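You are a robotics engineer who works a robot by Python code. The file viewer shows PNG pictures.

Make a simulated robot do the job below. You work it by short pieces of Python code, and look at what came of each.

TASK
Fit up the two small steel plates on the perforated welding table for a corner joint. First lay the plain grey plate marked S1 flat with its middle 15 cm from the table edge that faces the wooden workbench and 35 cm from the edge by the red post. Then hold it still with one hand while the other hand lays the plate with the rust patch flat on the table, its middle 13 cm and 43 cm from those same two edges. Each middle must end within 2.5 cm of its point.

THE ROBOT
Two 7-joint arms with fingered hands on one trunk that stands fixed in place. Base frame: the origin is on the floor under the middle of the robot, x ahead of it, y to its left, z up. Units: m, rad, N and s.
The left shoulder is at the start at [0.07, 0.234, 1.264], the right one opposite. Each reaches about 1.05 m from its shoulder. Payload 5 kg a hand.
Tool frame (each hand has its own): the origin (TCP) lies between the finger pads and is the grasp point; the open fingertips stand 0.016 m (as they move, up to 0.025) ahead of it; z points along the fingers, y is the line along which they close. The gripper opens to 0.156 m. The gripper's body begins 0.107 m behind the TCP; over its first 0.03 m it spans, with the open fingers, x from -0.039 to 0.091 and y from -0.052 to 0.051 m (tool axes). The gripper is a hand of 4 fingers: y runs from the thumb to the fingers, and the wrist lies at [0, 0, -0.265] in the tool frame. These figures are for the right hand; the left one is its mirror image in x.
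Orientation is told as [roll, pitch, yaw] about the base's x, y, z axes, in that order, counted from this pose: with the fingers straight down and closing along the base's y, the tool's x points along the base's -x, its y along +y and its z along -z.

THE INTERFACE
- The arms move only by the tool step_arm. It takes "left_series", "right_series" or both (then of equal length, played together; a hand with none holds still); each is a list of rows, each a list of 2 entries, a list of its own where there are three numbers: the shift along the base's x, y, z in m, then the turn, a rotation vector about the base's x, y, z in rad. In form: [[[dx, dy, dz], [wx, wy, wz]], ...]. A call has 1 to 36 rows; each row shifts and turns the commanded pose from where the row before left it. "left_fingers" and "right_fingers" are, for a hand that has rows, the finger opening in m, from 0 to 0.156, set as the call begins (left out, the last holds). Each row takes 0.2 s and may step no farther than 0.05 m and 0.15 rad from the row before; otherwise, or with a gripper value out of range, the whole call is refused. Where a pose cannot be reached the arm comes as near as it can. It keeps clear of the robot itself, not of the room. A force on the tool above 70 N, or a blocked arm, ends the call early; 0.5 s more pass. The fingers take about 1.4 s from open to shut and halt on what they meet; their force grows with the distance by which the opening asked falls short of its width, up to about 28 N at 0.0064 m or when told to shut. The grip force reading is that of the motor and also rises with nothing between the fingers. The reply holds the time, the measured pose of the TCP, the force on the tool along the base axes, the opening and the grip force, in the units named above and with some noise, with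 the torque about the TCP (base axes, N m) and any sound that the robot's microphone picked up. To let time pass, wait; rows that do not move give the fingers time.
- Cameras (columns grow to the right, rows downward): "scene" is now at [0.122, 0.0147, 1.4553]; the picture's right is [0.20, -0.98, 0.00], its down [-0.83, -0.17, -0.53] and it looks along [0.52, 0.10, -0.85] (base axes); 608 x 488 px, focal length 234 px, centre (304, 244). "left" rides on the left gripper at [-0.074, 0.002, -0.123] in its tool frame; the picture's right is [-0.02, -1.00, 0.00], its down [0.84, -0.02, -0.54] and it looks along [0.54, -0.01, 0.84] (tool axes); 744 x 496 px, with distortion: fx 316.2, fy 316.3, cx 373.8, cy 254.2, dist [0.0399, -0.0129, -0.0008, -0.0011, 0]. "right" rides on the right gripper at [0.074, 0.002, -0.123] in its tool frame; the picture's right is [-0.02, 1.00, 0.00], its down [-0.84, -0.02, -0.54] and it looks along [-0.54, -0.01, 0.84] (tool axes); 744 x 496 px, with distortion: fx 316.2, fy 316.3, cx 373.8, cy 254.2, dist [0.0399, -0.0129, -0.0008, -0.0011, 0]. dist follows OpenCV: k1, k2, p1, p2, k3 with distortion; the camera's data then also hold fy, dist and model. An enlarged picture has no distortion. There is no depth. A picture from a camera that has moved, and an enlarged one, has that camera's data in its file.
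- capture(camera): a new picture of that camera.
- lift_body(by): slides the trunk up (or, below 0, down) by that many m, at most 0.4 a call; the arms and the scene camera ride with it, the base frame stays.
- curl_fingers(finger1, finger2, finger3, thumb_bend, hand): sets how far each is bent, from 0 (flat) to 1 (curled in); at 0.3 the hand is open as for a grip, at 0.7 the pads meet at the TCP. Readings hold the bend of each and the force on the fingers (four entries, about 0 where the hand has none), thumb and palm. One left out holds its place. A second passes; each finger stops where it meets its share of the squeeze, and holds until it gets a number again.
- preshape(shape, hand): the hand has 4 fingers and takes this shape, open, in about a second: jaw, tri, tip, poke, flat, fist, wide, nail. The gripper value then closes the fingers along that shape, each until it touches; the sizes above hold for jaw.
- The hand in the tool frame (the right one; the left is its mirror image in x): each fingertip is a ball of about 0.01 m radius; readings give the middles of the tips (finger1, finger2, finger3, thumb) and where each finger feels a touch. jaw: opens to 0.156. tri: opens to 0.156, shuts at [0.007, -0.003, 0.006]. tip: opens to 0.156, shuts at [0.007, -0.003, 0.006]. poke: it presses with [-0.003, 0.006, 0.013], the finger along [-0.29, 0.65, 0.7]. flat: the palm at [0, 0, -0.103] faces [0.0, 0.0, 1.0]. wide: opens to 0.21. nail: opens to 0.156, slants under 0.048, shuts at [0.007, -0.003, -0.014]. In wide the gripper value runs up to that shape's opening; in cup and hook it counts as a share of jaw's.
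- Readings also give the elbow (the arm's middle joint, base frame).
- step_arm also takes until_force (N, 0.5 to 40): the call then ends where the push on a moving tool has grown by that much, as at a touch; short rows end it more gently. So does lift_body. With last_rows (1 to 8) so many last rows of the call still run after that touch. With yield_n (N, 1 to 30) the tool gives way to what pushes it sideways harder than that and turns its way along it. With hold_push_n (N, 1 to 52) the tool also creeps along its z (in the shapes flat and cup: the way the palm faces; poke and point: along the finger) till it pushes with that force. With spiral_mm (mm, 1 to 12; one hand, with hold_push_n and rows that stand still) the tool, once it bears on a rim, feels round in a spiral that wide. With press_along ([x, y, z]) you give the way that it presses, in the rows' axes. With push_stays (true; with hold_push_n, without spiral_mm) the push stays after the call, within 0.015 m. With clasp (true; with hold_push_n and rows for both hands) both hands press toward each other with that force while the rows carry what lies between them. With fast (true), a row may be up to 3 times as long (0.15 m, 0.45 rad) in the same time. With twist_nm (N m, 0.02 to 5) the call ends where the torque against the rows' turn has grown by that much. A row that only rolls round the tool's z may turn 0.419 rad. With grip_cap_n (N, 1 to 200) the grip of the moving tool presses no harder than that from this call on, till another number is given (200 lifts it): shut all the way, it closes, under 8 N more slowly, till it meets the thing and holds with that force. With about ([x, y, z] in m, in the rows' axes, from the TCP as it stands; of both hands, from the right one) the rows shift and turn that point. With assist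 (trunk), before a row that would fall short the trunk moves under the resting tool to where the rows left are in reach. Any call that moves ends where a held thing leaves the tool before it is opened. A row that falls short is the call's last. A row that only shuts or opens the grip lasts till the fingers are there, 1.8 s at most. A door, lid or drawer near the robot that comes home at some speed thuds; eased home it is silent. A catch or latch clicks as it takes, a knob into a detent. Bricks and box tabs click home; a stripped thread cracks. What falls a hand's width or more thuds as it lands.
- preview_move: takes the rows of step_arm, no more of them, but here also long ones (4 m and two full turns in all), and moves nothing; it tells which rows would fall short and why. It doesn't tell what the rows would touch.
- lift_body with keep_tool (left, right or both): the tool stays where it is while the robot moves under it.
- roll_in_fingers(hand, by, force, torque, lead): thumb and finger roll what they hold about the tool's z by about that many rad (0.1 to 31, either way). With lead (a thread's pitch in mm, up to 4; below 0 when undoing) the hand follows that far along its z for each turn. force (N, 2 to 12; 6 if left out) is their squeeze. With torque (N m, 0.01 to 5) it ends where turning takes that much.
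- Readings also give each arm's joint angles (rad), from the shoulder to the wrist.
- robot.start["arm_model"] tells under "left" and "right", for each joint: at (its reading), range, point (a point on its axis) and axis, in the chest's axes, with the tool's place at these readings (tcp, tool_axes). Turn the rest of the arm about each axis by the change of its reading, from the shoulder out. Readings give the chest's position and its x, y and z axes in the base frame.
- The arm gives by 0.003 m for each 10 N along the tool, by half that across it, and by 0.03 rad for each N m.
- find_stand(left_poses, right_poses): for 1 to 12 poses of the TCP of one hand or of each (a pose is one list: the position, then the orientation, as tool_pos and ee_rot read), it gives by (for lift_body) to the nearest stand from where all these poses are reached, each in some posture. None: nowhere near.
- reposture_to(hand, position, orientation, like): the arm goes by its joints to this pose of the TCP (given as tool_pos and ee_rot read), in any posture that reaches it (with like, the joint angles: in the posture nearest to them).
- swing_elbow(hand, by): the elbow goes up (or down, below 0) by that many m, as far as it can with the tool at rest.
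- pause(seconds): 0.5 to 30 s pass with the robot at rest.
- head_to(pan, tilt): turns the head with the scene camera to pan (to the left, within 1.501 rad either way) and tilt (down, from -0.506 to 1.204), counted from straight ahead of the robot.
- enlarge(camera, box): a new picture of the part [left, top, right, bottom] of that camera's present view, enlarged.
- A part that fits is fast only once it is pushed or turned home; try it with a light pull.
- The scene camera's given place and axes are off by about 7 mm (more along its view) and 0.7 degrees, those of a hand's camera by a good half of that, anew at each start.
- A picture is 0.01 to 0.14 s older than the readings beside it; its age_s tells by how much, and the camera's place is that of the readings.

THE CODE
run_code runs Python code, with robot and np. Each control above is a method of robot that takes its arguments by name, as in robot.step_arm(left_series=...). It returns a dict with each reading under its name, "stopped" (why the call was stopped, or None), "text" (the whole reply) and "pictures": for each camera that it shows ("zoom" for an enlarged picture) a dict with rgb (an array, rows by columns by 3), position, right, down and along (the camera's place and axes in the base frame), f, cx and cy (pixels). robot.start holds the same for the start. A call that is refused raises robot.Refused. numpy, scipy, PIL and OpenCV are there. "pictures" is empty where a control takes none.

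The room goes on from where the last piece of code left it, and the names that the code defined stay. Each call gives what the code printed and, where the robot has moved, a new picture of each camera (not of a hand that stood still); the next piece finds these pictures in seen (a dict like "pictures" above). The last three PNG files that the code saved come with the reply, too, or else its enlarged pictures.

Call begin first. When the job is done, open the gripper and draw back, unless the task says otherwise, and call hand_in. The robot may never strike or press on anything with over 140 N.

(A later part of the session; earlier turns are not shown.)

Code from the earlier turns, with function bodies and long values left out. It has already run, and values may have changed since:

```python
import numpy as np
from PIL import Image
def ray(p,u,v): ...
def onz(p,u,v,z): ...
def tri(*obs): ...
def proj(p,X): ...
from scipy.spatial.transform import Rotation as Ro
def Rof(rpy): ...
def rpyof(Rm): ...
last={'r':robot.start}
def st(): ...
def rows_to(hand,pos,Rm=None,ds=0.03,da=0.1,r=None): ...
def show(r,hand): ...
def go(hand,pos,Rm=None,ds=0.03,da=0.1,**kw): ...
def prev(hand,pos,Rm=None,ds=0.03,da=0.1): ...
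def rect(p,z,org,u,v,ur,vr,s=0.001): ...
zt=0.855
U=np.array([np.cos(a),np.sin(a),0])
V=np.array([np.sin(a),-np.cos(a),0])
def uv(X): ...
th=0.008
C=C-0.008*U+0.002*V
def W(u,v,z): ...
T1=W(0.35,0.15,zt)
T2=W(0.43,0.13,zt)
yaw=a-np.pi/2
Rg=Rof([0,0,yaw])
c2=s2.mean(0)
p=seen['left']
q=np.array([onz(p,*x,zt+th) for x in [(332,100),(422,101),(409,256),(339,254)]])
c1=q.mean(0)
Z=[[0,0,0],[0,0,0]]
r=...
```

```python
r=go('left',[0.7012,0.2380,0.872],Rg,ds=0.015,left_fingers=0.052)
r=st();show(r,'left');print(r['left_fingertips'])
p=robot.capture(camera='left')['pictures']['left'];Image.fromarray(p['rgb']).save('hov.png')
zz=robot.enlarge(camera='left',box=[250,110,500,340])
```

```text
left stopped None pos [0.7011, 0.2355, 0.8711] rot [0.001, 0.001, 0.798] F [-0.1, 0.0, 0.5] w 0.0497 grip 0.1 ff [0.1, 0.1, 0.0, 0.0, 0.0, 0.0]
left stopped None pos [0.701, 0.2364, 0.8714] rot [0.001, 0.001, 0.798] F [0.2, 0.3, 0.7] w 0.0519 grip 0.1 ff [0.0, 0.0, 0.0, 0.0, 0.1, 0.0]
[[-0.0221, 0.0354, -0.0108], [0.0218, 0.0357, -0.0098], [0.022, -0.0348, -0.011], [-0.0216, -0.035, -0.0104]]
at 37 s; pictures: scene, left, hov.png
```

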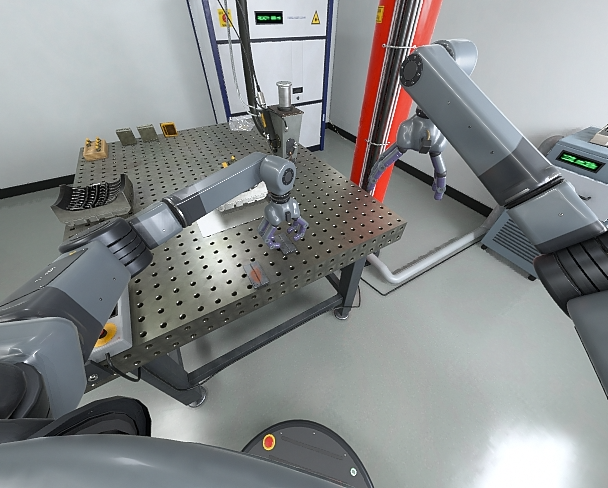

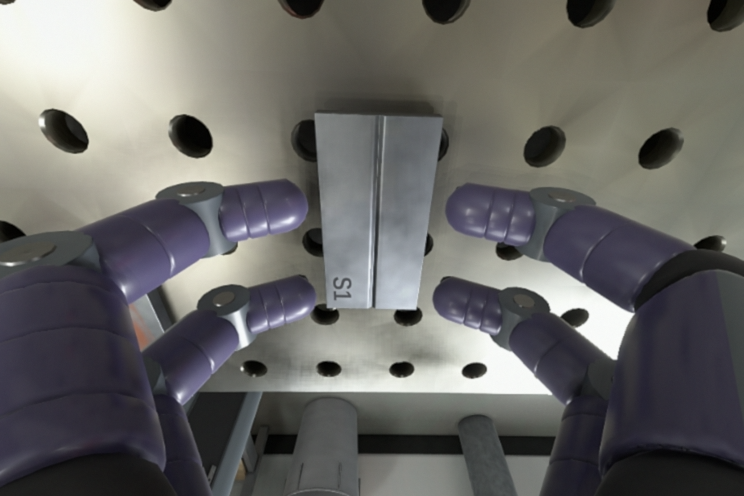

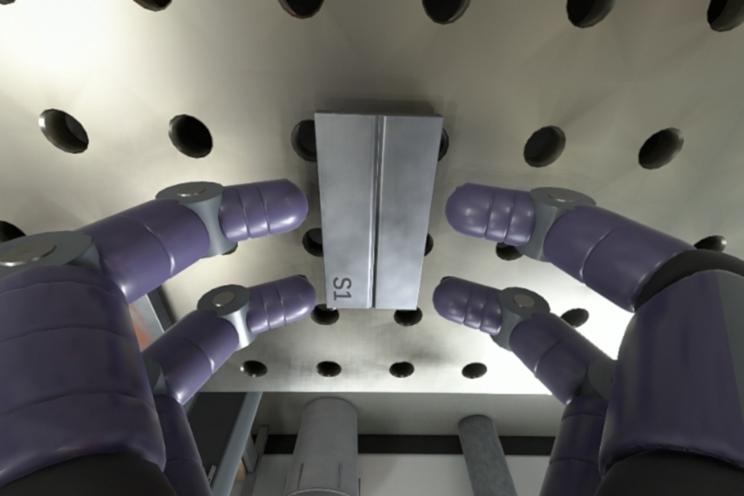

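```python
r=robot.step_arm(left_series=[[[0,0,-0.0015],[0,0,0]]]*20,until_force=4);last['r']=r;show(r,'left')
r=st();show(r,'left');print(r['left_fingertips']);print(r['text'])
zz=robot.enlarge(camera='scene',box=[255,210,315,265])
zz=robot.enlarge(camera='left',box=[250,110,500,340])
```

```text
left stopped stopped in row 18 (left hand): the force on the tool changed by as much as was asked; the commanded pose now lies on the row's line, as far along as the tool got pos [0.7009, 0.2382, 0.8498] rot [0.001, 0.001, 0.798] F [-0.1, 0.5, 0.6] w 0.0518 grip 0.0 ff [0.1, 0.5, 0.3, 0.0, 0.0, 0.0]
left stopped None pos [0.701, 0.2382, 0.8498] rot [0.001, 0.001, 0.798] F [-0.1, 0.1, 1.1] w 0.0518 grip 0.0 ff [0.0, 0.4, 0.4, 0.0, 0.2, 0.1]
[[-0.0221, 0.0354, -0.0108], [0.0222, 0.0351, -0.0101], [0.022, -0.0348, -0.011], [-0.0214, -0.0367, -0.0106]]
t: 41.8
left_tool_pos: [0.701, 0.2382, 0.8498]
left_ee_rot: [0.001, 0.001, 0.798]
left_wrist_force: [-0.1, 0.1, 1.1]
left_mean force: [0.4, -0.2, 1.12]
left_wrist_torque: [0.01, 0.02, 0.01]
left_gripper_width: 0.0518
left_grip_force: 0.0
left_shape: nail
left_bend: [0.6, 0.6, 0.6, 0.4]
left_finger forces: [0.0, 0.4, 0.4, 0.0, 0.2, 0.1]
left_fingertips: [[-0.0221, 0.0354, -0.0108], [0.0222, 0.0351, -0.0101], [0.022, -0.0348, -0.011], [-0.0214, -0.0367, -0.0106]]
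left_touch: [-, [0.0222, 0.0305, -0.0004], [0.022, -0.0301, -0.0002], -]
left_joint angles: [1.042, 0.696, -1.063, 1.196, -1.993, 1.555, -0.377]
left_elbow: [0.3276, 0.4354, 1.1337]
right_tool_pos: [0.75, -0.1074, 1.1215]
right_ee_rot: [-0.001, 0.001, -0.001]
right_wrist_force: [0.9, 0.3, -0.7]
right_mean force: [-0.22, 0.12, 0.02]
right_wrist_torque: [-0.01, 0.03, 0.03]
right_gripper_width: 0.1558
right_grip_force: 0.1
right_shape: jaw
right_bend: [0.3, 0.3, 0.3, 0.3]
right_finger forces: [0.0, 0.0, 0.1, 0.0, 0.1, 0.0]
right_fingertips: [[0.0217, 0.0868, 0.0058], [-0.0223, 0.0867, 0.0059], [-0.0224, -0.0869, 0.006], [0.0223, -0.0866, 0.0062]]
right_joint angles: [1.381, 0.318, -0.972, 1.255, 1.201, -2.007, -0.773]
right_elbow: [0.4106, -0.3174, 1.2196]
trunk travel left (down, up): [-0.652, 0.288]
chest position: [0.0002, 0.0007, 1.2657]
chest axes: [[1.0, 0.0, -0.0001], [0.0, 1.0, 0.0], [0.0001, 0.0, 1.0]]
head pan, tilt: [0.251, 0.799]
at 42 s; pictures: scene, left, 056_zoom.png, 057_zoom.png
```

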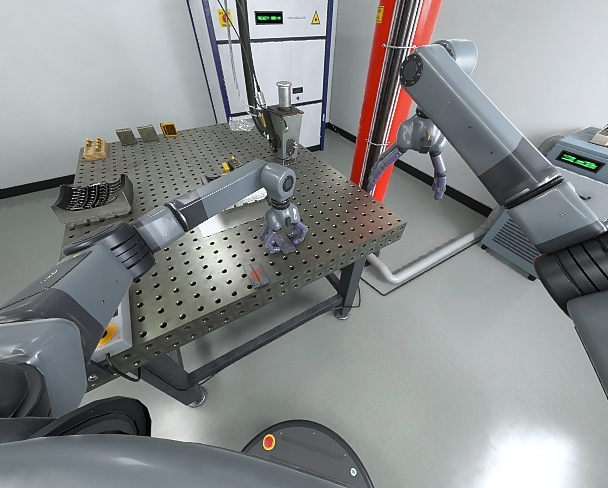

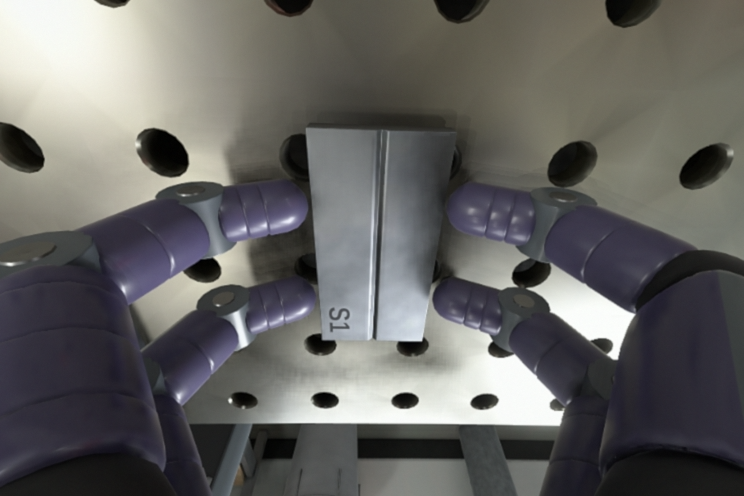

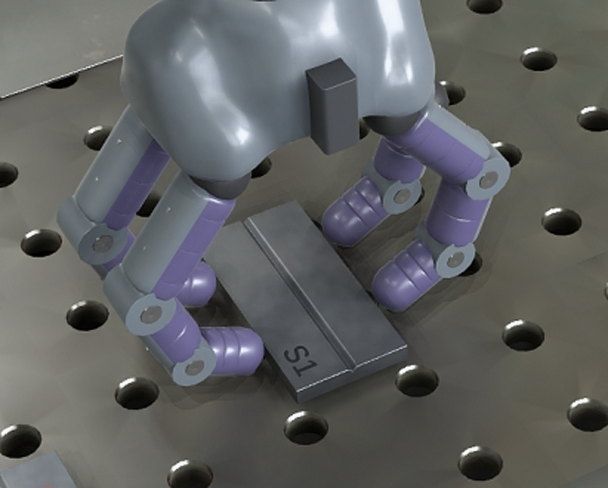

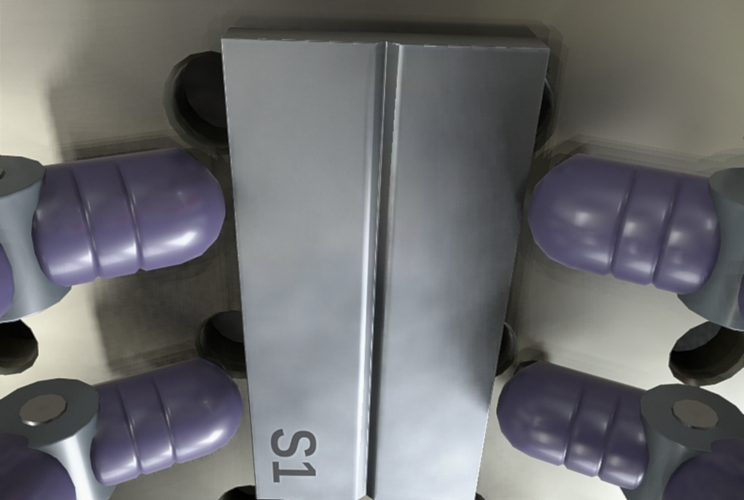

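```python
zt=0.850;C[2]=zt
r=robot.step_arm(left_series=[Z]*5,hold_push_n=4);last['r']=r;show(r,'left');print(r['left_fingertips'],r.get('left_touch'))
r=robot.step_arm(left_series=[Z]*8,left_fingers=0.0,grip_cap_n=12,hold_push_n=4);last['r']=r;show(r,'left');print(r['left_fingertips'],r.get('left_touch'))
r=st();show(r,'left');print(r['left_fingertips'],r.get('left_touch'),r['left_mean force'])
zz=robot.enlarge(camera='scene',box=[255,210,315,265])
zz=robot.enlarge(camera='left',box=[250,110,500,340])
```

```text
left stopped None pos [0.7007, 0.2382, 0.8495] rot [-0.001, 0.001, 0.798] F [0.7, 0.9, 4.3] w 0.0518 grip 0.0 ff [0.5, 1.7, 0.6, 0.1, 1.4, 0.1]
[[-0.0221, 0.0354, -0.0108], [0.0218, 0.0348, -0.011], [0.0217, -0.0357, -0.0117], [-0.0214, -0.0367, -0.0106]] [[-0.0217, 0.0303, -0.0008], [0.0242, 0.0314, 0.0001], [0.022, -0.0318, 0.0004], [-0.0222, -0.0315, -0.0001]]
left stopped None pos [0.7007, 0.2374, 0.8483] rot [-0.002, -0.002, 0.797] F [-0.2, 0.4, 4.9] w 0.0423 grip 11.8 ff [7.9, 8.3, 7.3, 0.0, 9.2, 0.0]
[[-0.0221, 0.0313, -0.013], [0.0223, 0.0316, -0.0127], [0.0217, -0.0308, -0.0129], [-0.0222, -0.0329, -0.0117]] [[-0.0214, 0.0249, -0.0104], [0.0217, 0.0253, -0.01], [0.0222, -0.0251, -0.0095], [-0.0217, -0.0256, -0.0089]]
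left stopped None pos [0.7007, 0.2374, 0.8483] rot [-0.002, -0.002, 0.797] F [-1.5, 0.4, 4.8] w 0.0423 grip 12.1 ff [7.8, 8.3, 7.2, 0.0, 9.1, 0.0]
[[-0.0221, 0.0313, -0.013], [0.0223, 0.0316, -0.0127], [0.0217, -0.0308, -0.0129], [-0.0222, -0.0329, -0.0117]] [[-0.0223, 0.0245, -0.0097], [0.0219, 0.0244, -0.0098], [0.0212, -0.0253, -0.0102], [-0.0218, -0.0262, -0.0088]] [-0.34, 0.33, 4.17]
at 45 s; pictures: scene, left, 062_zoom.png, 063_zoom.png
```

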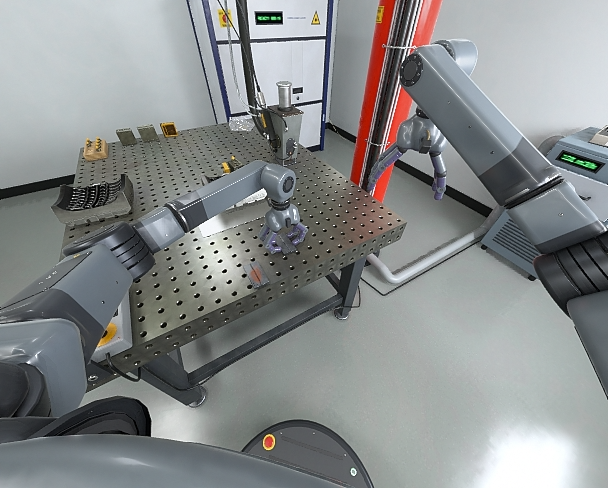

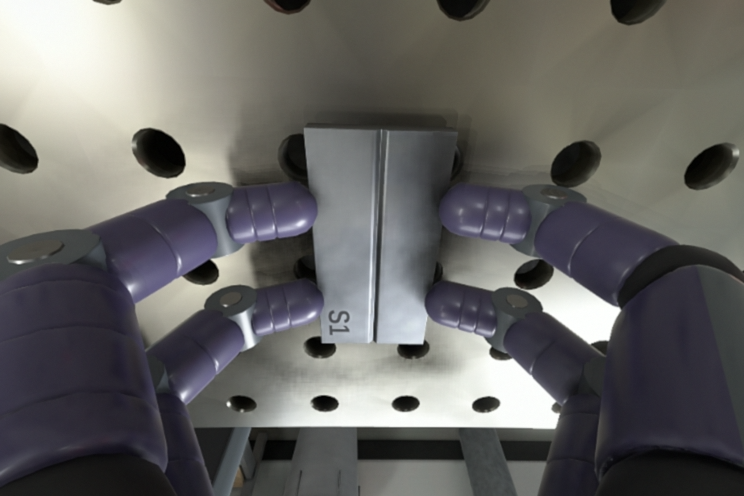

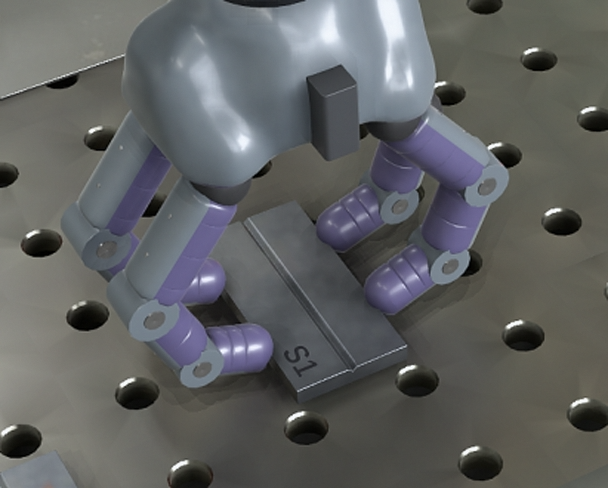

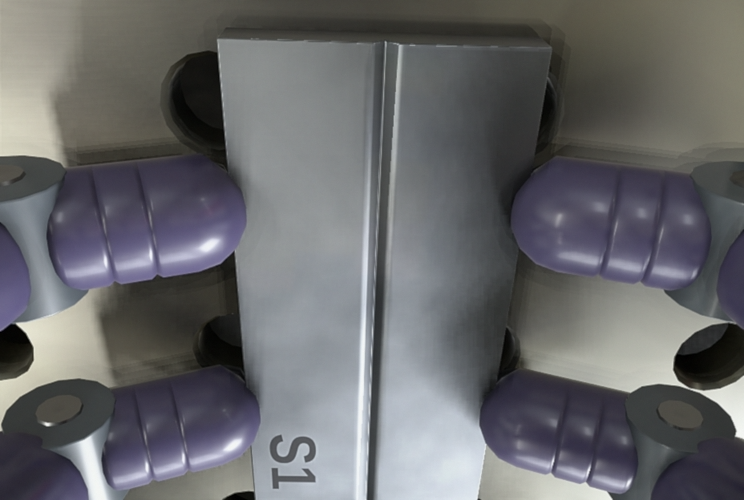

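```python
r=robot.step_arm(left_series=[[[0,0,0.002],[0,0,0]]]*5+[Z]*3);last['r']=r;show(r,'left');print(r['left_fingertips'],r.get('left_touch'))
r=robot.pause(seconds=1.5);last['r']=r;show(r,'left');print(r['left_fingertips'],r.get('left_touch'),r['left_mean force'])
zz=robot.enlarge(camera='scene',box=[255,210,315,265])
zz=robot.enlarge(camera='left',box=[250,110,500,340])
```

```text
left stopped None pos [0.7011, 0.2378, 0.8554] rot [0.0, 0.001, 0.797] F [0.1, 0.3, -2.5] w 0.0397 grip 11.8 ff [6.8, 6.4, 5.9, 0.0, 7.3, 0.1]
[[-0.0213, 0.0305, -0.0121], [0.0228, 0.0294, -0.0131], [0.0214, -0.03, -0.0127], [-0.022, -0.032, -0.0116]] [[-0.0214, 0.025, -0.0035], [0.024, 0.0247, -0.0043], [0.0209, -0.0254, -0.0039], [-0.0234, -0.0247, -0.0027]]
left stopped None pos [0.7011, 0.2377, 0.8554] rot [0.0, 0.001, 0.797] F [-0.1, -0.4, -3.1] w 0.0397 grip 12.1 ff [6.8, 6.4, 5.9, 0.0, 7.3, 0.0]
[[-0.0213, 0.0305, -0.0121], [0.0228, 0.0294, -0.0131], [0.0214, -0.03, -0.0127], [-0.022, -0.032, -0.0116]] [[-0.0207, 0.0254, -0.003], [0.0235, 0.0244, -0.0038], [0.0212, -0.0256, -0.0041], [-0.0239, -0.0257, -0.0028]] [0.21, -0.19, -3.19]
at 48 s; pictures: scene, left, 067_zoom.png, 068_zoom.png
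```

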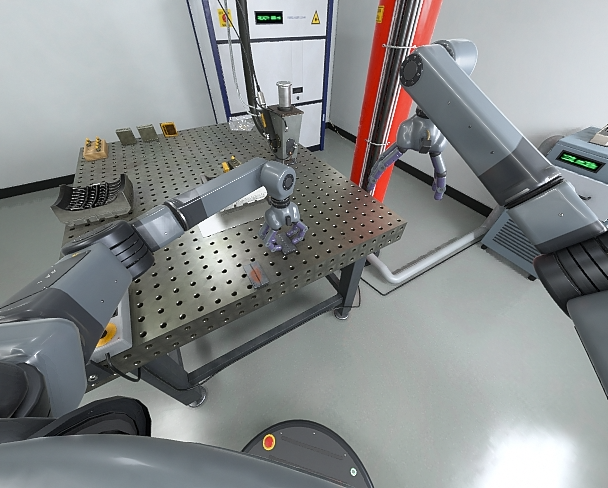

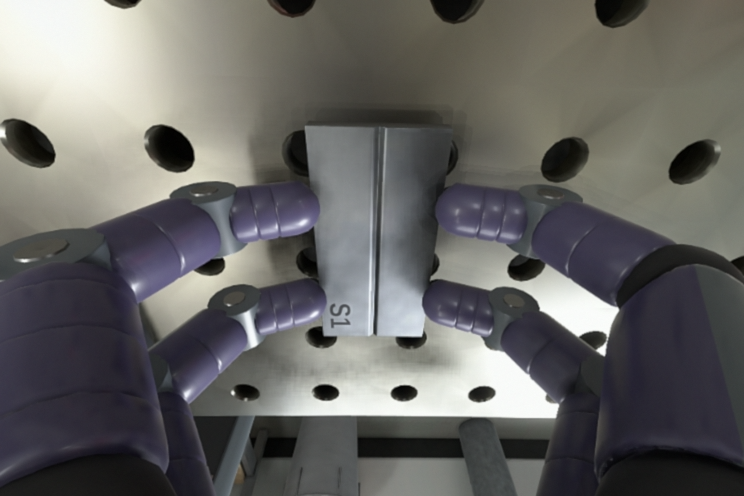

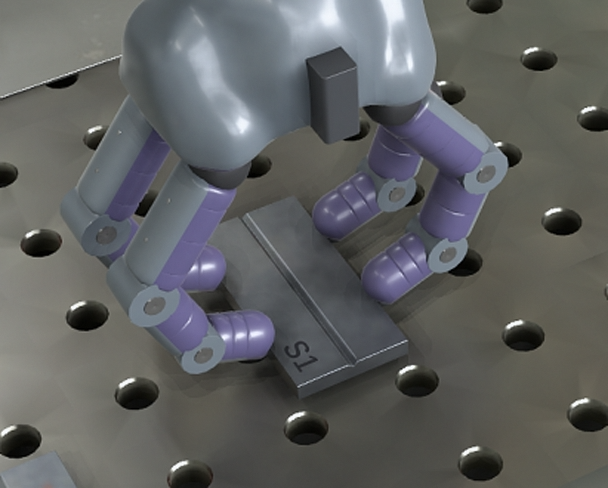

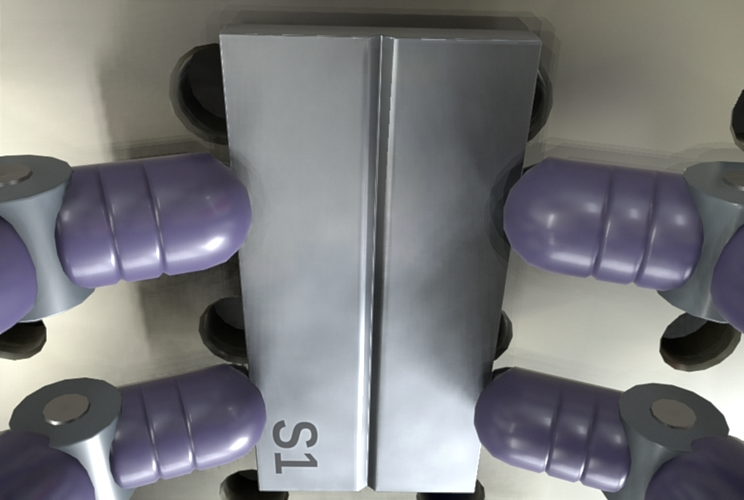

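```python
r=robot.step_arm(left_series=[[[0,0,0.002],[0,0,0]]]*4+[Z]*2);last['r']=r;show(r,'left');print(r.get('left_touch'))
if r['stopped'] is None and r['left_gripper_width']>0.036:
    r=go('left',[T1[0],T1[1],0.864],Rg,ds=0.006)
    r=st();show(r,'left');print(r['left_fingertips'],r.get('left_touch'),r['left_mean force'])
    zz=robot.enlarge(camera='scene',box=[290,190,350,245])
```

```text
left stopped None pos [0.7018, 0.2382, 0.8636] rot [0.0, 0.001, 0.797] F [-0.7, -1.4, -2.6] w 0.0397 grip 12.4 ff [6.8, 6.3, 6.1, 0.0, 7.4, 0.0]
[[-0.0211, 0.0249, -0.0029], [0.0235, 0.0248, -0.0032], [0.0214, -0.0257, -0.0042], [-0.0244, -0.0253, -0.0032]]
left stopped None pos [0.8127, 0.143, 0.8635] rot [0.001, 0.002, 0.797] F [-0.1, 1.1, -3.2] w 0.0395 grip 11.9 ff [7.5, 5.3, 5.5, 0.0, 7.2, 0.0]
left stopped None pos [0.8136, 0.1437, 0.8641] rot [-0.001, 0.002, 0.789] F [0.2, 0.6, -2.3] w 0.0395 grip 12.4 ff [7.5, 5.3, 5.6, 0.0, 7.2, 0.1]
[[-0.0217, 0.0297, -0.0132], [0.0221, 0.03, -0.0128], [0.022, -0.0308, -0.0119], [-0.0215, -0.0317, -0.0141]] [[-0.0207, 0.025, -0.0043], [0.0238, 0.0248, -0.0033], [0.0212, -0.0251, -0.0027], [-0.0231, -0.0246, -0.0038]] [0.3, 0.25, -3.26]
at 56 s; pictures: scene, left, 073_zoom.png
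```

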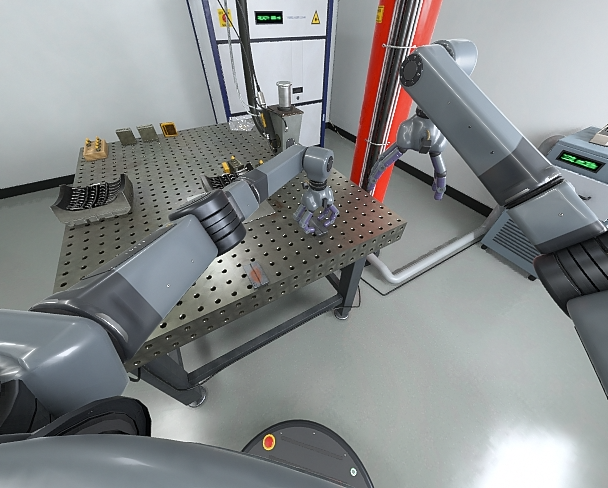

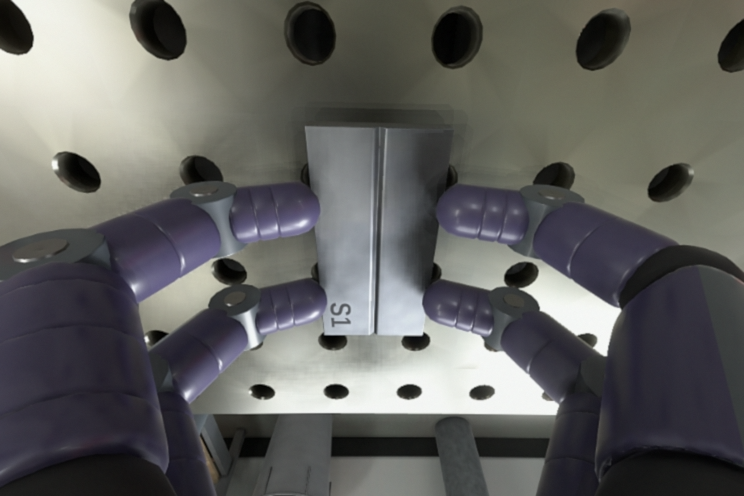

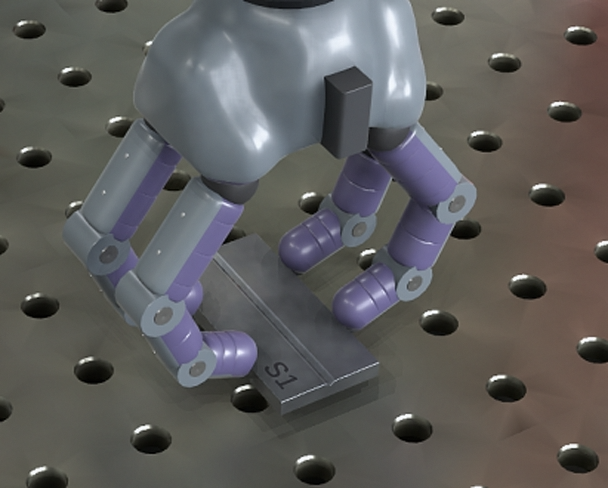

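```python
r=robot.step_arm(left_series=[[[0,0,-0.001],[0,0,0]]]*15,until_force=4);last['r']=r;show(r,'left')
r=st();show(r,'left');print(r.get('left_touch'),r['left_mean force'])
if r['left_mean force'][2]>-1.0:
    r=robot.step_arm(left_series=[Z]*5,left_fingers=0.052);last['r']=r;show(r,'left');print(r['left_fingertips'],r.get('left_touch'))
    r=robot.step_arm(left_series=[[[0,0,0.004],[0,0,0]]]*5+[[[0,0,0.015],[0,0,0]]]*5);last['r']=r;show(r,'left')
    r=st()
```

```text
left stopped stopped in row 15 (left hand): the force on the tool changed by as much as was asked; the commanded pose now lies on the row's line, as far along as the tool got pos [0.813, 0.1425, 0.8514] rot [-0.001, 0.004, 0.789] F [0.2, 0.0, -0.9] w 0.0395 grip 12.2 ff [7.1, 6.3, 6.6, 0.0, 7.2, 0.0]
left stopped None pos [0.813, 0.1425, 0.8514] rot [-0.001, 0.004, 0.789] F [-0.1, 0.4, -0.7] w 0.0395 grip 12.7 ff [7.2, 6.4, 6.5, 0.0, 7.2, 0.0]
[[-0.0207, 0.0255, -0.0046], [0.0233, 0.025, -0.0026], [0.0219, -0.0252, -0.0029], [-0.0239, -0.0245, -0.0036]] [-0.12, -0.1, -0.59]
left stopped None pos [0.8126, 0.1424, 0.851] rot [-0.001, 0.002, 0.789] F [0.3, 0.0, 0.4] w 0.0516 grip 0.1 ff [0.0, 0.0, 0.0, 0.0, 0.0, 0.1]
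[[-0.0214, 0.0362, -0.0098], [0.0214, 0.0363, -0.0102], [0.0216, -0.0357, -0.0102], [-0.0217, -0.0359, -0.0111]] None
left stopped None pos [0.8122, 0.1428, 0.948] rot [-0.001, 0.0, 0.789] F [-0.4, 0.8, -0.4] w 0.0516 grip 0.1 ff [0.0, 0.0, 0.0, 0.0, 0.0, 0.0]
at 64 s; pictures: scene, left
```

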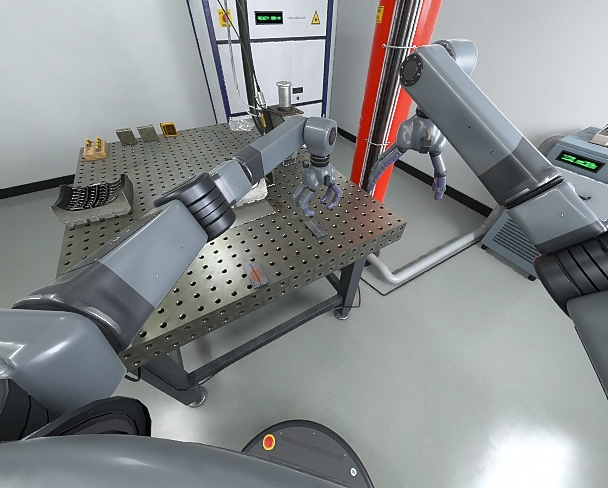

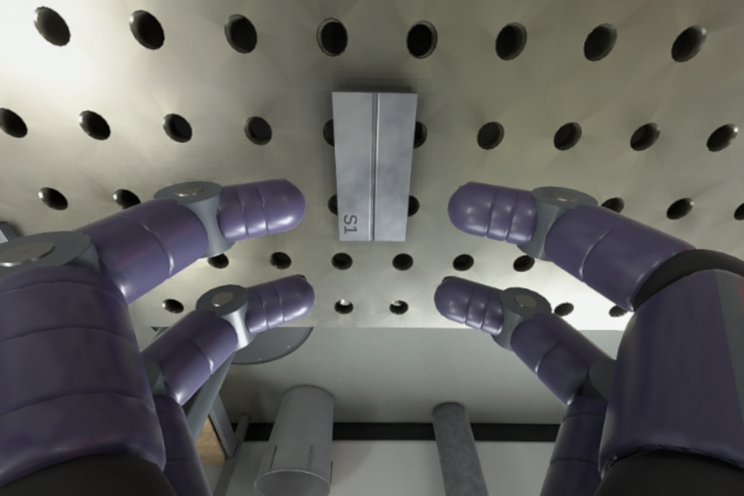

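```python
zc=0.855 # table height as the left camera sees it
p=seen['left']
q=np.array([onz(p,*x,zc+th) for x in [(332,92),(417,94),(405,241),(339,240)]]);print(q.mean(0),uv(q.mean(0)),[uv(x) for x in q])
print([uv(onz(p,*x,zc)) for x in [(258,131),(490,135),(342,261),(402,262),(332,37),(422,40)]], uv(onz(p,372,328,zc)))
S1c=q.mean(0)
r=go('left',[c2[0],c2[1],0.93],Rg,ds=0.025)
r=robot.preshape(shape='poke',hand='right');last['r']=r
print(r['right_fingertips'],r['right_bend'],r['right_gripper_width'])
zz=robot.enlarge(camera='scene',box=[350,90,470,210])
p=robot.capture(camera='right')['pictures']['right'];Image.fromarray(p['rgb']).save('poke.png')
```

```text
[0.8143 0.1427 0.863 ] [0.349  0.1497] [array([0.374 , 0.1997]), array([0.3242, 0.1998]), array([0.3237, 0.0998]), array([0.3741, 0.0996])]
[array([0.4238, 0.1752]), array([0.2734, 0.176 ]), array([0.3733, 0.0748]), array([0.3236, 0.0748]), array([0.3734, 0.2259]), array([0.3231, 0.2256])] [ 0.3471 -0.0024]
left stopped None pos [0.5425, 0.2835, 0.9305] rot [-0.003, 0.0, 0.789] F [0.1, 1.3, 0.6] w 0.0516 grip 0.1 ff [0.1, 0.0, 0.1, 0.0, 0.1, 0.1]
[[0.0217, 0.0093, -0.0381], [-0.0222, 0.0098, -0.037], [-0.0211, -0.0116, -0.0383], [0.0003, 0.0018, 0.0057]] [0.82, 0.81, 0.81, 0.3] 0.0001
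at 69 s; pictures: scene, right, left, poke.png
```

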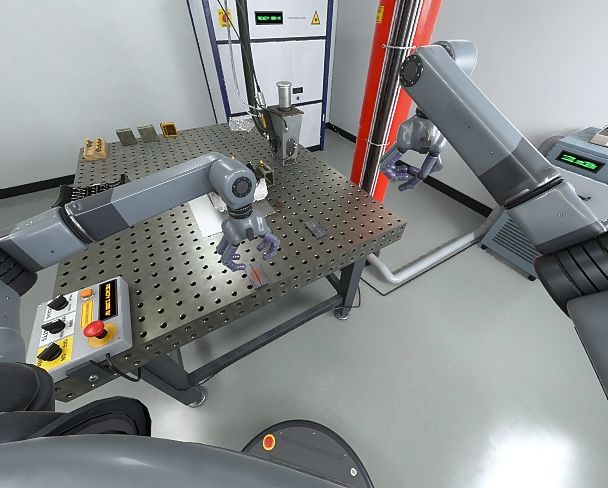

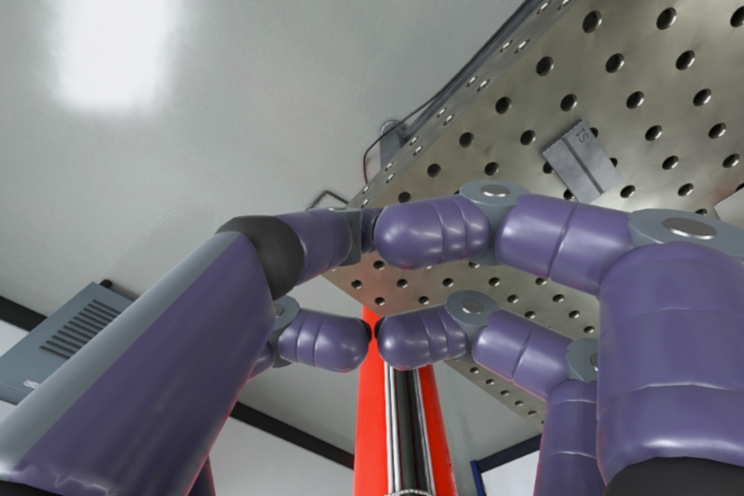

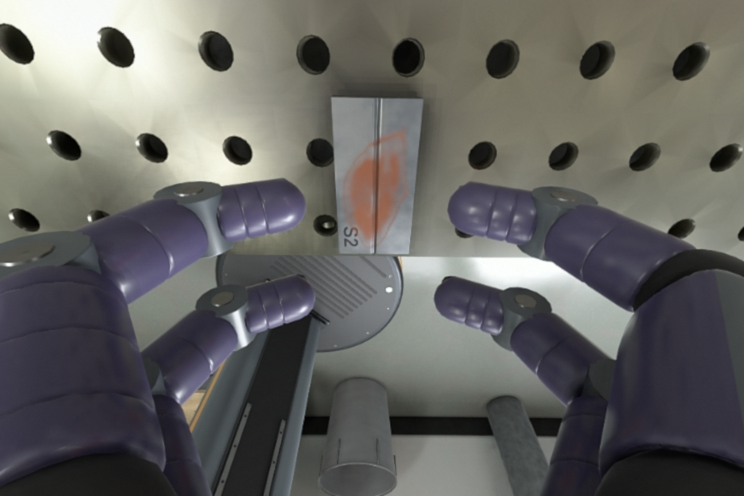

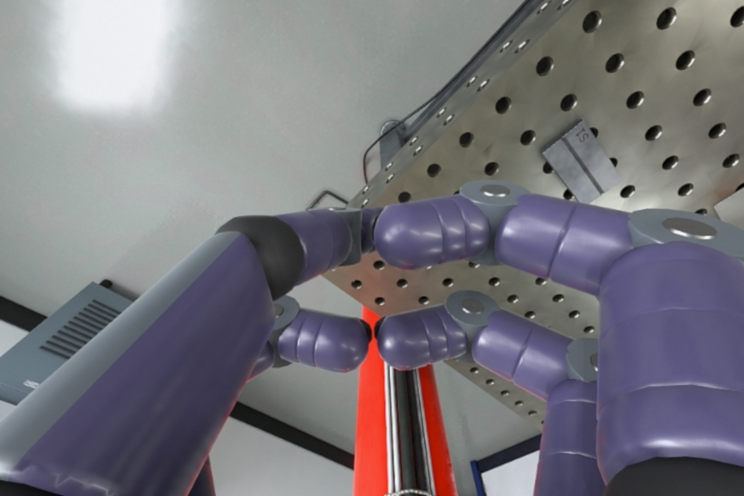

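```python
pL=seen['left']
q2=np.array([onz(pL,*x,zc+th) for x in [(331,97),(423,99),(409,254),(338,253)]]);print('S2',q2.mean(0),uv(q2.mean(0)),[uv(x) for x in q2])
pR=seen['right']
print('S1 by right cam, from its corner',uv(onz(pR,580,165,zc+th))-uv(onz(pR,310,265,zc)), uv(onz(pR,580,165,zc+th))-uv(onz(pR,331,265,zc))+0.025)
def chain(pts,rs,n=4):
    o=[]
    for i in range(len(pts)-1):
        for t in np.linspace(0,1,n): o.append([*(np.array(pts[i])*(1-t)+np.array(pts[i+1])*t),rs[i]*(1-t)+rs[i+1]*t])
    return o
def body(sx):
    o=[[x,y,z,0.016] for x in(-0.026,0,0.026) for y in(-0.04,-0.013,0.013,0.04) for z in(-0.118,-0.15)]
    o+=[[sx*x,0,-0.125,0.02] for x in(0.05,0.073)]
    o+=[[0,0,z,0.04] for z in(-0.18,-0.21)]+[[0,0,-0.265,0.06]]
    return o
RH=body(1)
for x,s in((0.022,1),(-0.022,1),(-0.022,-1)):
    RH+=chain([(x,s*0.01,-0.038),(x,s*0.037,-0.027),(x,s*0.069,-0.053),(x,s*0.045,-0.11)],[0.01,0.012,0.013,0.015])
RH+=chain([(0.009,-0.018,-0.015),(0.02,-0.052,-0.048),(0.022,-0.045,-0.11)],[0.012,0.013,0.015])
RH=np.array(RH)
LH=body(-1)
for x in(0.022,-0.022):
    for s in(1,-1): LH+=chain([(x,s*0.035,-0.011),(x,s*0.062,-0.022),(x,s*0.083,-0.06),(x,s*0.045,-0.11)],[0.011,0.012,0.013,0.015])
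LH=np.array(LH)
Rp=Rof([0,0,yaw+np.pi/2])
Lw=np.vstack([np.c_[LH[:,:3]@Rp.T+np.array([T2[0],T2[1],z]),LH[:,3]] for z in(0.851,0.88,0.92)])
Lw=np.vstack([Lw,np.array(chain([(T2[0],T2[1],1.115),(0.36,0.38,1.15)],[0.06,0.06],10))])
tip=np.array([0.0003,0.0018,0.0057]);tipw=W(0.339,0.15,zt+th+0.01)
res=[]
for tilt in range(25,60,5):
  for ld in range(40,100,5):
    lean=-U*np.cos(np.radians(ld))-V*np.sin(np.radians(ld))
    zt_=-(lean*np.sin(np.radians(tilt))+np.array([0,0,np.cos(np.radians(tilt))]))
    ax=np.cross([0,0,-1.],zt_);Rt=Ro.from_rotvec(ax/np.linalg.norm(ax)*np.radians(tilt)).as_matrix()
    for yw in range(-90,150,10):
        Rm=Rt@Rof([0,0,np.radians(yw)]);p=tipw-Rm@tip
        wr=p-0.265*Rm[:,2];d=np.linalg.norm(wr-np.array([0.07,-0.234,1.264]))
        if d>0.772: continue
        X=RH[:,:3]@Rm.T+p
        hz=(X[:,2]-RH[:,3]).min()-(zt+th)
        cl=(np.linalg.norm(X[:,None]-Lw[None,:,:3],axis=2)-RH[:,3][:,None]-Lw[:,3][None]).min()
        fd=-(Rm@np.array([-0.29,0.65,0.7]))[2]
        res.append((min(cl,hz*4),cl,hz,d,fd,tilt,ld,yw,Rm,p))
res.sort(key=lambda x:-x[0])
for x in res[:30]: print(np.round(x[:8],3))
```

```text
S2 [0.5431 0.283  0.863 ] [0.6405 0.0586] [array([0.6653, 0.1084]), array([0.6158, 0.1085]), array([0.615 , 0.0089]), array([0.6658, 0.0086])]
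S1 by right cam, from its corner [0.3473 0.1461] [0.3506 0.1482]
[  0.024   0.024   0.006   0.756   0.881  30.     70.    140.   ]
[  0.024   0.028   0.006   0.765   0.861  30.     65.    140.   ]
[  0.023   0.024   0.006   0.756   0.838  30.     70.    130.   ]
[  0.023   0.026   0.006   0.765   0.814  30.     65.    130.   ]
[  0.023   0.023   0.01    0.769   0.83   25.     70.    130.   ]
[  0.022   0.022   0.011   0.768   0.867  25.     70.    140.   ]
[  0.021   0.021   0.006   0.748   0.861  30.     75.    130.   ]
[  0.021   0.021   0.007   0.748   0.9    30.     75.    140.   ]
[  0.02    0.02    0.011   0.762   0.85   25.     75.    130.   ]
[  0.018   0.018   0.011   0.762   0.883  25.     75.    140.   ]
[  0.017   0.017   0.006   0.741   0.881  30.     80.    130.   ]
[  0.017   0.017   0.005   0.771   0.65   40.     55.    -90.   ]
[  0.016   0.016   0.011   0.756   0.867  25.     80.    130.   ]
[  0.015   0.015   0.008   0.741   0.916  30.     80.    140.   ]
[  0.015   0.015   0.006   0.765   0.76   30.     65.    120.   ]
[  0.014   0.017   0.004   0.728   0.929  35.     80.    140.   ]
[  0.014   0.014   0.012   0.756   0.897  25.     80.    140.   ]
[  0.013   0.013   0.004   0.764   0.569  35.     60.    -80.   ]
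[  0.013   0.013   0.006   0.756   0.788  30.     70.    120.   ]
[  0.013   0.013   0.007   0.764   0.64   35.     60.    -90.   ]
[  0.012   0.012   0.007   0.735   0.9    30.     85.    130.   ]
[  0.012   0.012   0.01    0.769   0.788  25.     70.    120.   ]
[  0.011   0.011   0.005   0.753   0.604  35.     65.    -90.   ]
[  0.011   0.015   0.003   0.758   0.611  40.     60.    -90.   ]
[  0.011   0.011   0.006   0.749   0.814  30.     75.    120.   ]
[  0.011   0.011   0.011   0.751   0.883  25.     85.    130.   ]
[  0.011   0.011   0.005   0.721   0.945  35.     85.    140.   ]
[  0.011   0.021   0.003   0.736   0.91   35.     75.    140.   ]
[  0.011   0.016   0.003   0.721   0.91   35.     85.    130.   ]
[  0.011   0.011   0.003   0.767   0.649  35.     60.    110.   ]
at 69 s; pictures: none, as the robot has not moved
```

```python
def cand(tilt,ld,yw):
    lean=-U*np.cos(np.radians(ld))-V*np.sin(np.radians(ld))
    zt_=-(lean*np.sin(np.radians(tilt))+np.array([0,0,np.cos(np.radians(tilt))]))
    ax=np.cross([0,0,-1.],zt_);Rt=Ro.from_rotvec(ax/np.linalg.norm(ax)*np.radians(tilt)).as_matrix()
    Rm=Rt@Rof([0,0,np.radians(yw)]);p=tipw-Rm@tip
    wr=p-0.265*Rm[:,2];d=np.linalg.norm(wr-np.array([0.07,-0.234,1.264]))
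    X=RH[:,:3]@Rm.T+p
    hz=(X[:,2]-RH[:,3]).min()-(zt+th)
    cl=(np.linalg.norm(X[:,None]-Lw[None,:,:3],axis=2)-RH[:,3][:,None]-Lw[:,3][None]).min()
    fd=-(Rm@np.array([-0.29,0.65,0.7]))[2]
    return (min(cl,hz*4),cl,hz,d,fd,tilt,ld,yw,Rm,p)
res=[cand(t,l,y) for t in range(25,55,5) for l in range(45,85,5) for y in range(-210,-70,10)]
res=[x for x in res if x[3]<0.775];res.sort(key=lambda x:-x[0])
for x in res[:20]: print(np.round(x[:8],3))
st()
for c in [(30,70,135),(30,65,135),(40,55,-110)]:
    x=cand(*c);print(c,np.round(x[:5],3),x[9],rpyof(x[8]))
    rows=rows_to('right',x[9]+[0,0,0.08],x[8],0.04,0.12)+[[[0,0,-0.02],[0,0,0]]]*4
    print(robot.preview_move(right_series=rows)['text'])
```

```text
[   0.019    0.019    0.006    0.774    0.881   30.      60.    -210.   ]
[  0.017   0.017   0.005   0.771   0.65   40.     55.    -90.   ]
[   0.016    0.016    0.005    0.768    0.702   45.      55.    -100.   ]
[   0.016    0.016    0.007    0.765    0.9     30.      65.    -210.   ]
[   0.014    0.014    0.009    0.771    0.725   40.      55.    -100.   ]
[   0.014    0.014    0.004    0.745    0.929   35.      70.    -210.   ]
[  0.013   0.013   0.004   0.764   0.569  35.     60.    -80.   ]
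[   0.013    0.013    0.008    0.756    0.916   30.      70.    -210.   ]
[   0.013    0.014    0.003    0.754    0.662   45.      60.    -100.   ]
[  0.013   0.013   0.007   0.764   0.64   35.     60.    -90.   ]
[   0.012    0.012    0.007    0.758    0.688   40.      60.    -100.   ]
[   0.012    0.012    0.004    0.766    0.929   35.      60.    -200.   ]
[  0.011   0.011   0.005   0.753   0.604  35.     65.    -90.   ]
[  0.011   0.015   0.003   0.758   0.611  40.     60.    -90.   ]
[   0.011    0.011    0.012    0.768    0.897   25.      70.    -210.   ]
[   0.011    0.018    0.003    0.755    0.91    35.      65.    -210.   ]
[   0.01     0.01     0.005    0.736    0.945   35.      75.    -210.   ]
[  0.01    0.01    0.011   0.771   0.664  30.     60.    -90.   ]
[   0.01     0.01     0.01     0.764    0.709   35.      60.    -100.   ]
[   0.01     0.01     0.005    0.771    0.794   40.      55.    -110.   ]
(30, 70, 135) [0.024 0.029 0.006 0.756 0.861] [0.8214 0.1345 0.8738] [-0.4963 -0.1743  2.4005]
right hand would fall short: row 20, 21, 22, 23, 24 (row 20: joint 7 at its end (1 is at the shoulder); short by 0.008 m and 0.052 rad; another posture of the arm reaches the last pose; with assist the robot looks for a place from which the rows are in reach)
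right fingertips at the last pose, as now bent (base frame): [[0.82, 0.094, 0.898], [0.788, 0.123, 0.907], [0.805, 0.138, 0.919], [0.822, 0.137, 0.868]]
(30, 65, 135) [0.023 0.03  0.006 0.765 0.838] [0.8217 0.1344 0.8738] [-0.4811 -0.2153  2.4092]
right hand would fall short: row 20, 21, 22, 23, 24 (row 20: joint 7 at its end (1 is at the shoulder); short by 0.013 m and 0.105 rad; another posture of the arm reaches the last pose; with assist the robot looks for a place from which the rows are in reach)
right fingertips at the last pose, as now bent (base frame): [[0.822, 0.094, 0.898], [0.789, 0.122, 0.908], [0.807, 0.137, 0.92], [0.822, 0.137, 0.868]]
(40, 55, -110) [0.01  0.01  0.005 0.771 0.794] [0.8192 0.1326 0.8724] [-0.1489  0.6847 -1.973 ]
every row is in reach
right fingertips at the last pose, as now bent (base frame): [[0.833, 0.121, 0.915], [0.82, 0.088, 0.888], [0.795, 0.096, 0.891], [0.82, 0.138, 0.867]]
at 69 s; pictures: scene
```

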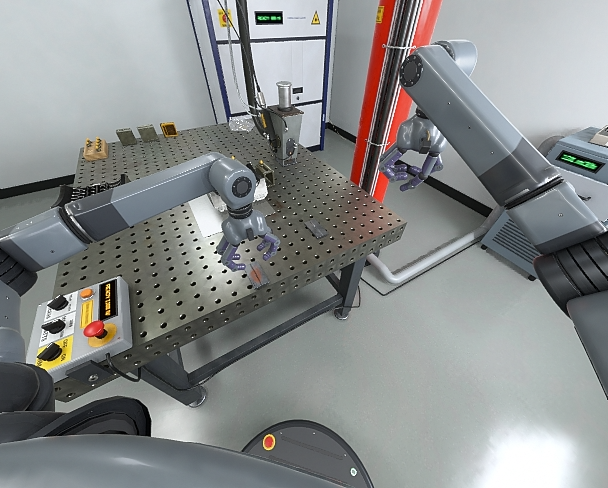

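```python
for c in [(30,70,130),(30,70,127),(28,72,128),(28,75,130),(28,75,127),(28,72,124)]:
    x=cand(*c);print(c,np.round(x[:5],3),x[9],rpyof(x[8]))
    rows=rows_to('right',x[9]+[0,0,0.08],x[8],0.04,0.12)+[[[0,0,-0.02],[0,0,0]]]*4
    print('   ',robot.preview_move(right_series=rows)['text'].split('\n')[0])
```

```text
(30, 70, 130) [0.023 0.024 0.006 0.756 0.838] [0.8215 0.1344 0.8738] [-0.4811 -0.2153  2.3219]
    right hand would fall short: row 21, 22, 23, 24 (row 21: joint 7 at its end (1 is at the shoulder); short by 0.009 m and 0.0 rad; another posture of the arm reaches the last pose; with assist the robot looks for a place from which the rows are in reach)
(30, 70, 127) [0.021 0.021 0.006 0.756 0.824] [0.8216 0.1344 0.8738] [-0.4703 -0.2393  2.2742]
    right hand would fall short: row 23 (row 23: joint 7 at its end (1 is at the shoulder); short by 0.019 m and 0.0 rad; another posture of the arm reaches the last pose; with assist the robot looks for a place from which the rows are in reach)
(28, 72, 128) [0.02  0.02  0.008 0.758 0.836] [0.8216 0.1346 0.8739] [-0.4481 -0.202   2.2802]
    right hand would fall short: row 23 (row 23: joint 7 at its end (1 is at the shoulder); short by 0.01 m and 0.0 rad; another posture of the arm reaches the last pose; with assist the robot looks for a place from which the rows are in reach)
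(28, 75, 130) [0.022 0.022 0.008 0.754 0.857] [0.8214 0.1347 0.8739] [-0.4626 -0.1636  2.3075]
    right hand would fall short: row 24 (row 24: joint 7 at its end (1 is at the shoulder); short by 0.006 m and 0.0 rad; another posture of the arm reaches the last pose; with assist the robot looks for a place from which the rows are in reach)
(28, 75, 127) [0.018 0.018 0.008 0.754 0.844] [0.8215 0.1347 0.8739] [-0.4543 -0.1868  2.2599]
    every row is in reach
(28, 72, 124) [0.016 0.016 0.007 0.758 0.818] [0.8217 0.1346 0.8738] [-0.4342 -0.2318  2.2156]
    every row is in reach
at 69 s; pictures: scene
```

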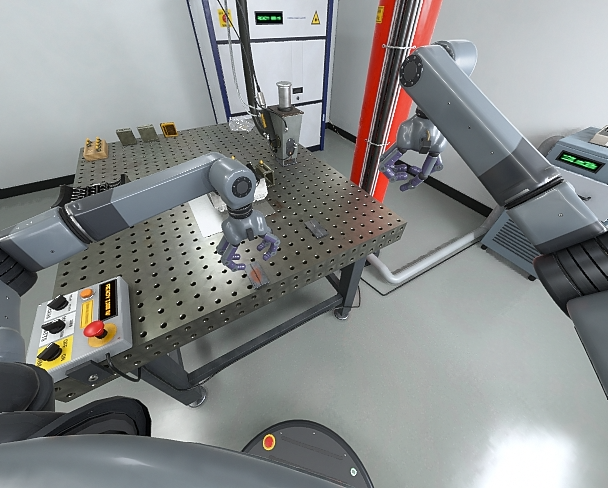

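```python
x=cand(28,75,126);Rh,ph=x[8],x[9];print(np.round(x[:5],3))
r=go('right',ph+[0,0,0.06],Rh,0.02,0.09)
r=st();show(r,'right');print(rpyof(Rh),r['right_joint angles'],r['right_elbow'],r['chest position'],r['right_fingertips'])
zz=robot.enlarge(camera='scene',box=[270,150,390,270])
```

```text
[0.017 0.017 0.008 0.754 0.84 ]
right stopped None pos [0.8223, 0.1359, 0.932] rot [-0.45, -0.198, 2.242] F [-0.5, 0.2, 0.3] w 0.0001 grip 0.1 ff [0.0, 0.1, 0.1, 0.1, 0.1, 0.0]
right stopped None pos [0.8221, 0.1357, 0.9319] rot [-0.45, -0.198, 2.24] F [0.4, -0.9, 0.2] w 0.0001 grip 0.0 ff [0.0, 0.0, 0.0, 0.0, 0.0, 0.0]
[-0.4513 -0.1944  2.2439] [1.269, 0.079, -1.299, 0.984, 1.288, -1.122, -2.93] [0.4122, -0.2284, 1.172] [-0.0003, 0.0003, 1.2685] [[0.0218, 0.0127, -0.039], [-0.0216, 0.0125, -0.0402], [-0.0225, -0.0129, -0.0399], [0.0001, -0.0001, 0.0078]]
at 75 s; pictures: scene, right, 100_zoom.png
```

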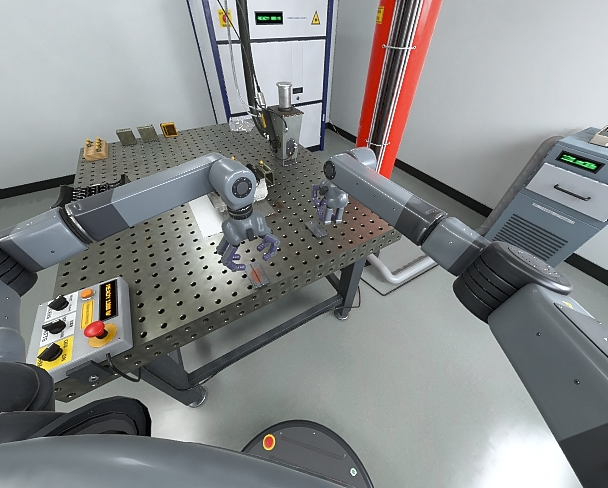

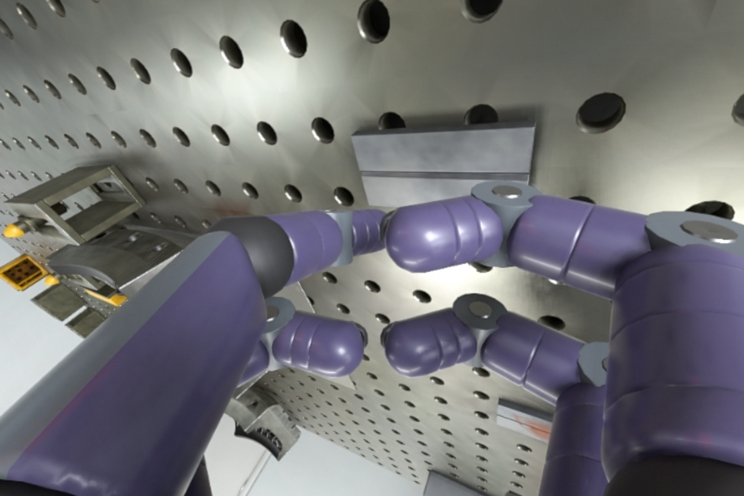

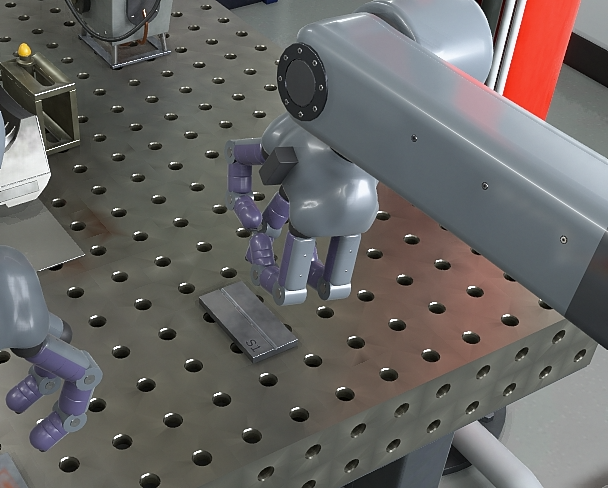

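```python
tip=np.array([0.0001,0.0,0.0075]);ph=tipw-Rh@tip
r=go('right',ph+[0,0,0.012],None,0.012)
r=st();show(r,'right')
r=robot.step_arm(right_series=[[[0,0,-0.0015],[0,0,0]]]*14,until_force=3);last['r']=r;show(r,'right');print(r.get('right_touch'),r['right_joint angles'])
r=st();show(r,'right');print(r.get('right_touch'),r['right_mean force'])
zz=robot.enlarge(camera='scene',box=[290,185,360,255])
rows=rows_to('left',[T2[0]+0.05*U[0],T2[1]+0.05*U[1],0.87],Rp,0.03,0.1)+[[(-0.01*U).tolist(),[0,0,0]]]*5+[[[0,0,-0.01],[0,0,0]]]*2
print(robot.preview_move(left_series=rows)['text'])
```

```text
right stopped None pos [0.8188, 0.1314, 0.8873] rot [-0.45, -0.198, 2.24] F [0.3, -0.5, 0.3] w 0.0001 grip 0.0 ff [0.0, 0.1, 0.0, 0.2, 0.0, 0.0]
right stopped None pos [0.8188, 0.1326, 0.8866] rot [-0.45, -0.198, 2.24] F [0.2, -0.1, 0.3] w 0.0001 grip 0.1 ff [0.1, 0.0, 0.1, 0.0, 0.0, 0.1]
right stopped stopped in row 11 (right hand): the force on the tool changed by as much as was asked; the commanded pose now lies on the row's line, as far along as the tool got pos [0.8179, 0.1312, 0.8763] rot [-0.45, -0.198, 2.24] F [-0.7, -0.3, 1.2] w 0.0001 grip 0.1 ff [0.0, 0.0, 0.1, 0.0, 1.2, 0.0]
[None, None, None, [0.0009, -0.0001, 0.0193]] [1.218, 0.068, -1.344, 0.939, 1.288, -1.042, -2.958]
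right stopped None pos [0.8179, 0.1315, 0.8761] rot [-0.45, -0.198, 2.24] F [0.4, -0.1, 0.9] w 0.0001 grip 0.0 ff [0.1, 0.0, 0.0, 0.0, 1.1, 0.0]
[None, None, None, [0.0022, 0.0013, 0.0179]] [0.11, 0.08, 1.17]
every row is in reach
left fingertips at the last pose, as now bent (base frame): [[0.701, 0.176, 0.86], [0.732, 0.145, 0.86], [0.783, 0.196, 0.86], [0.752, 0.227, 0.861]]
at 80 s; pictures: scene, right, 106_zoom.png
```

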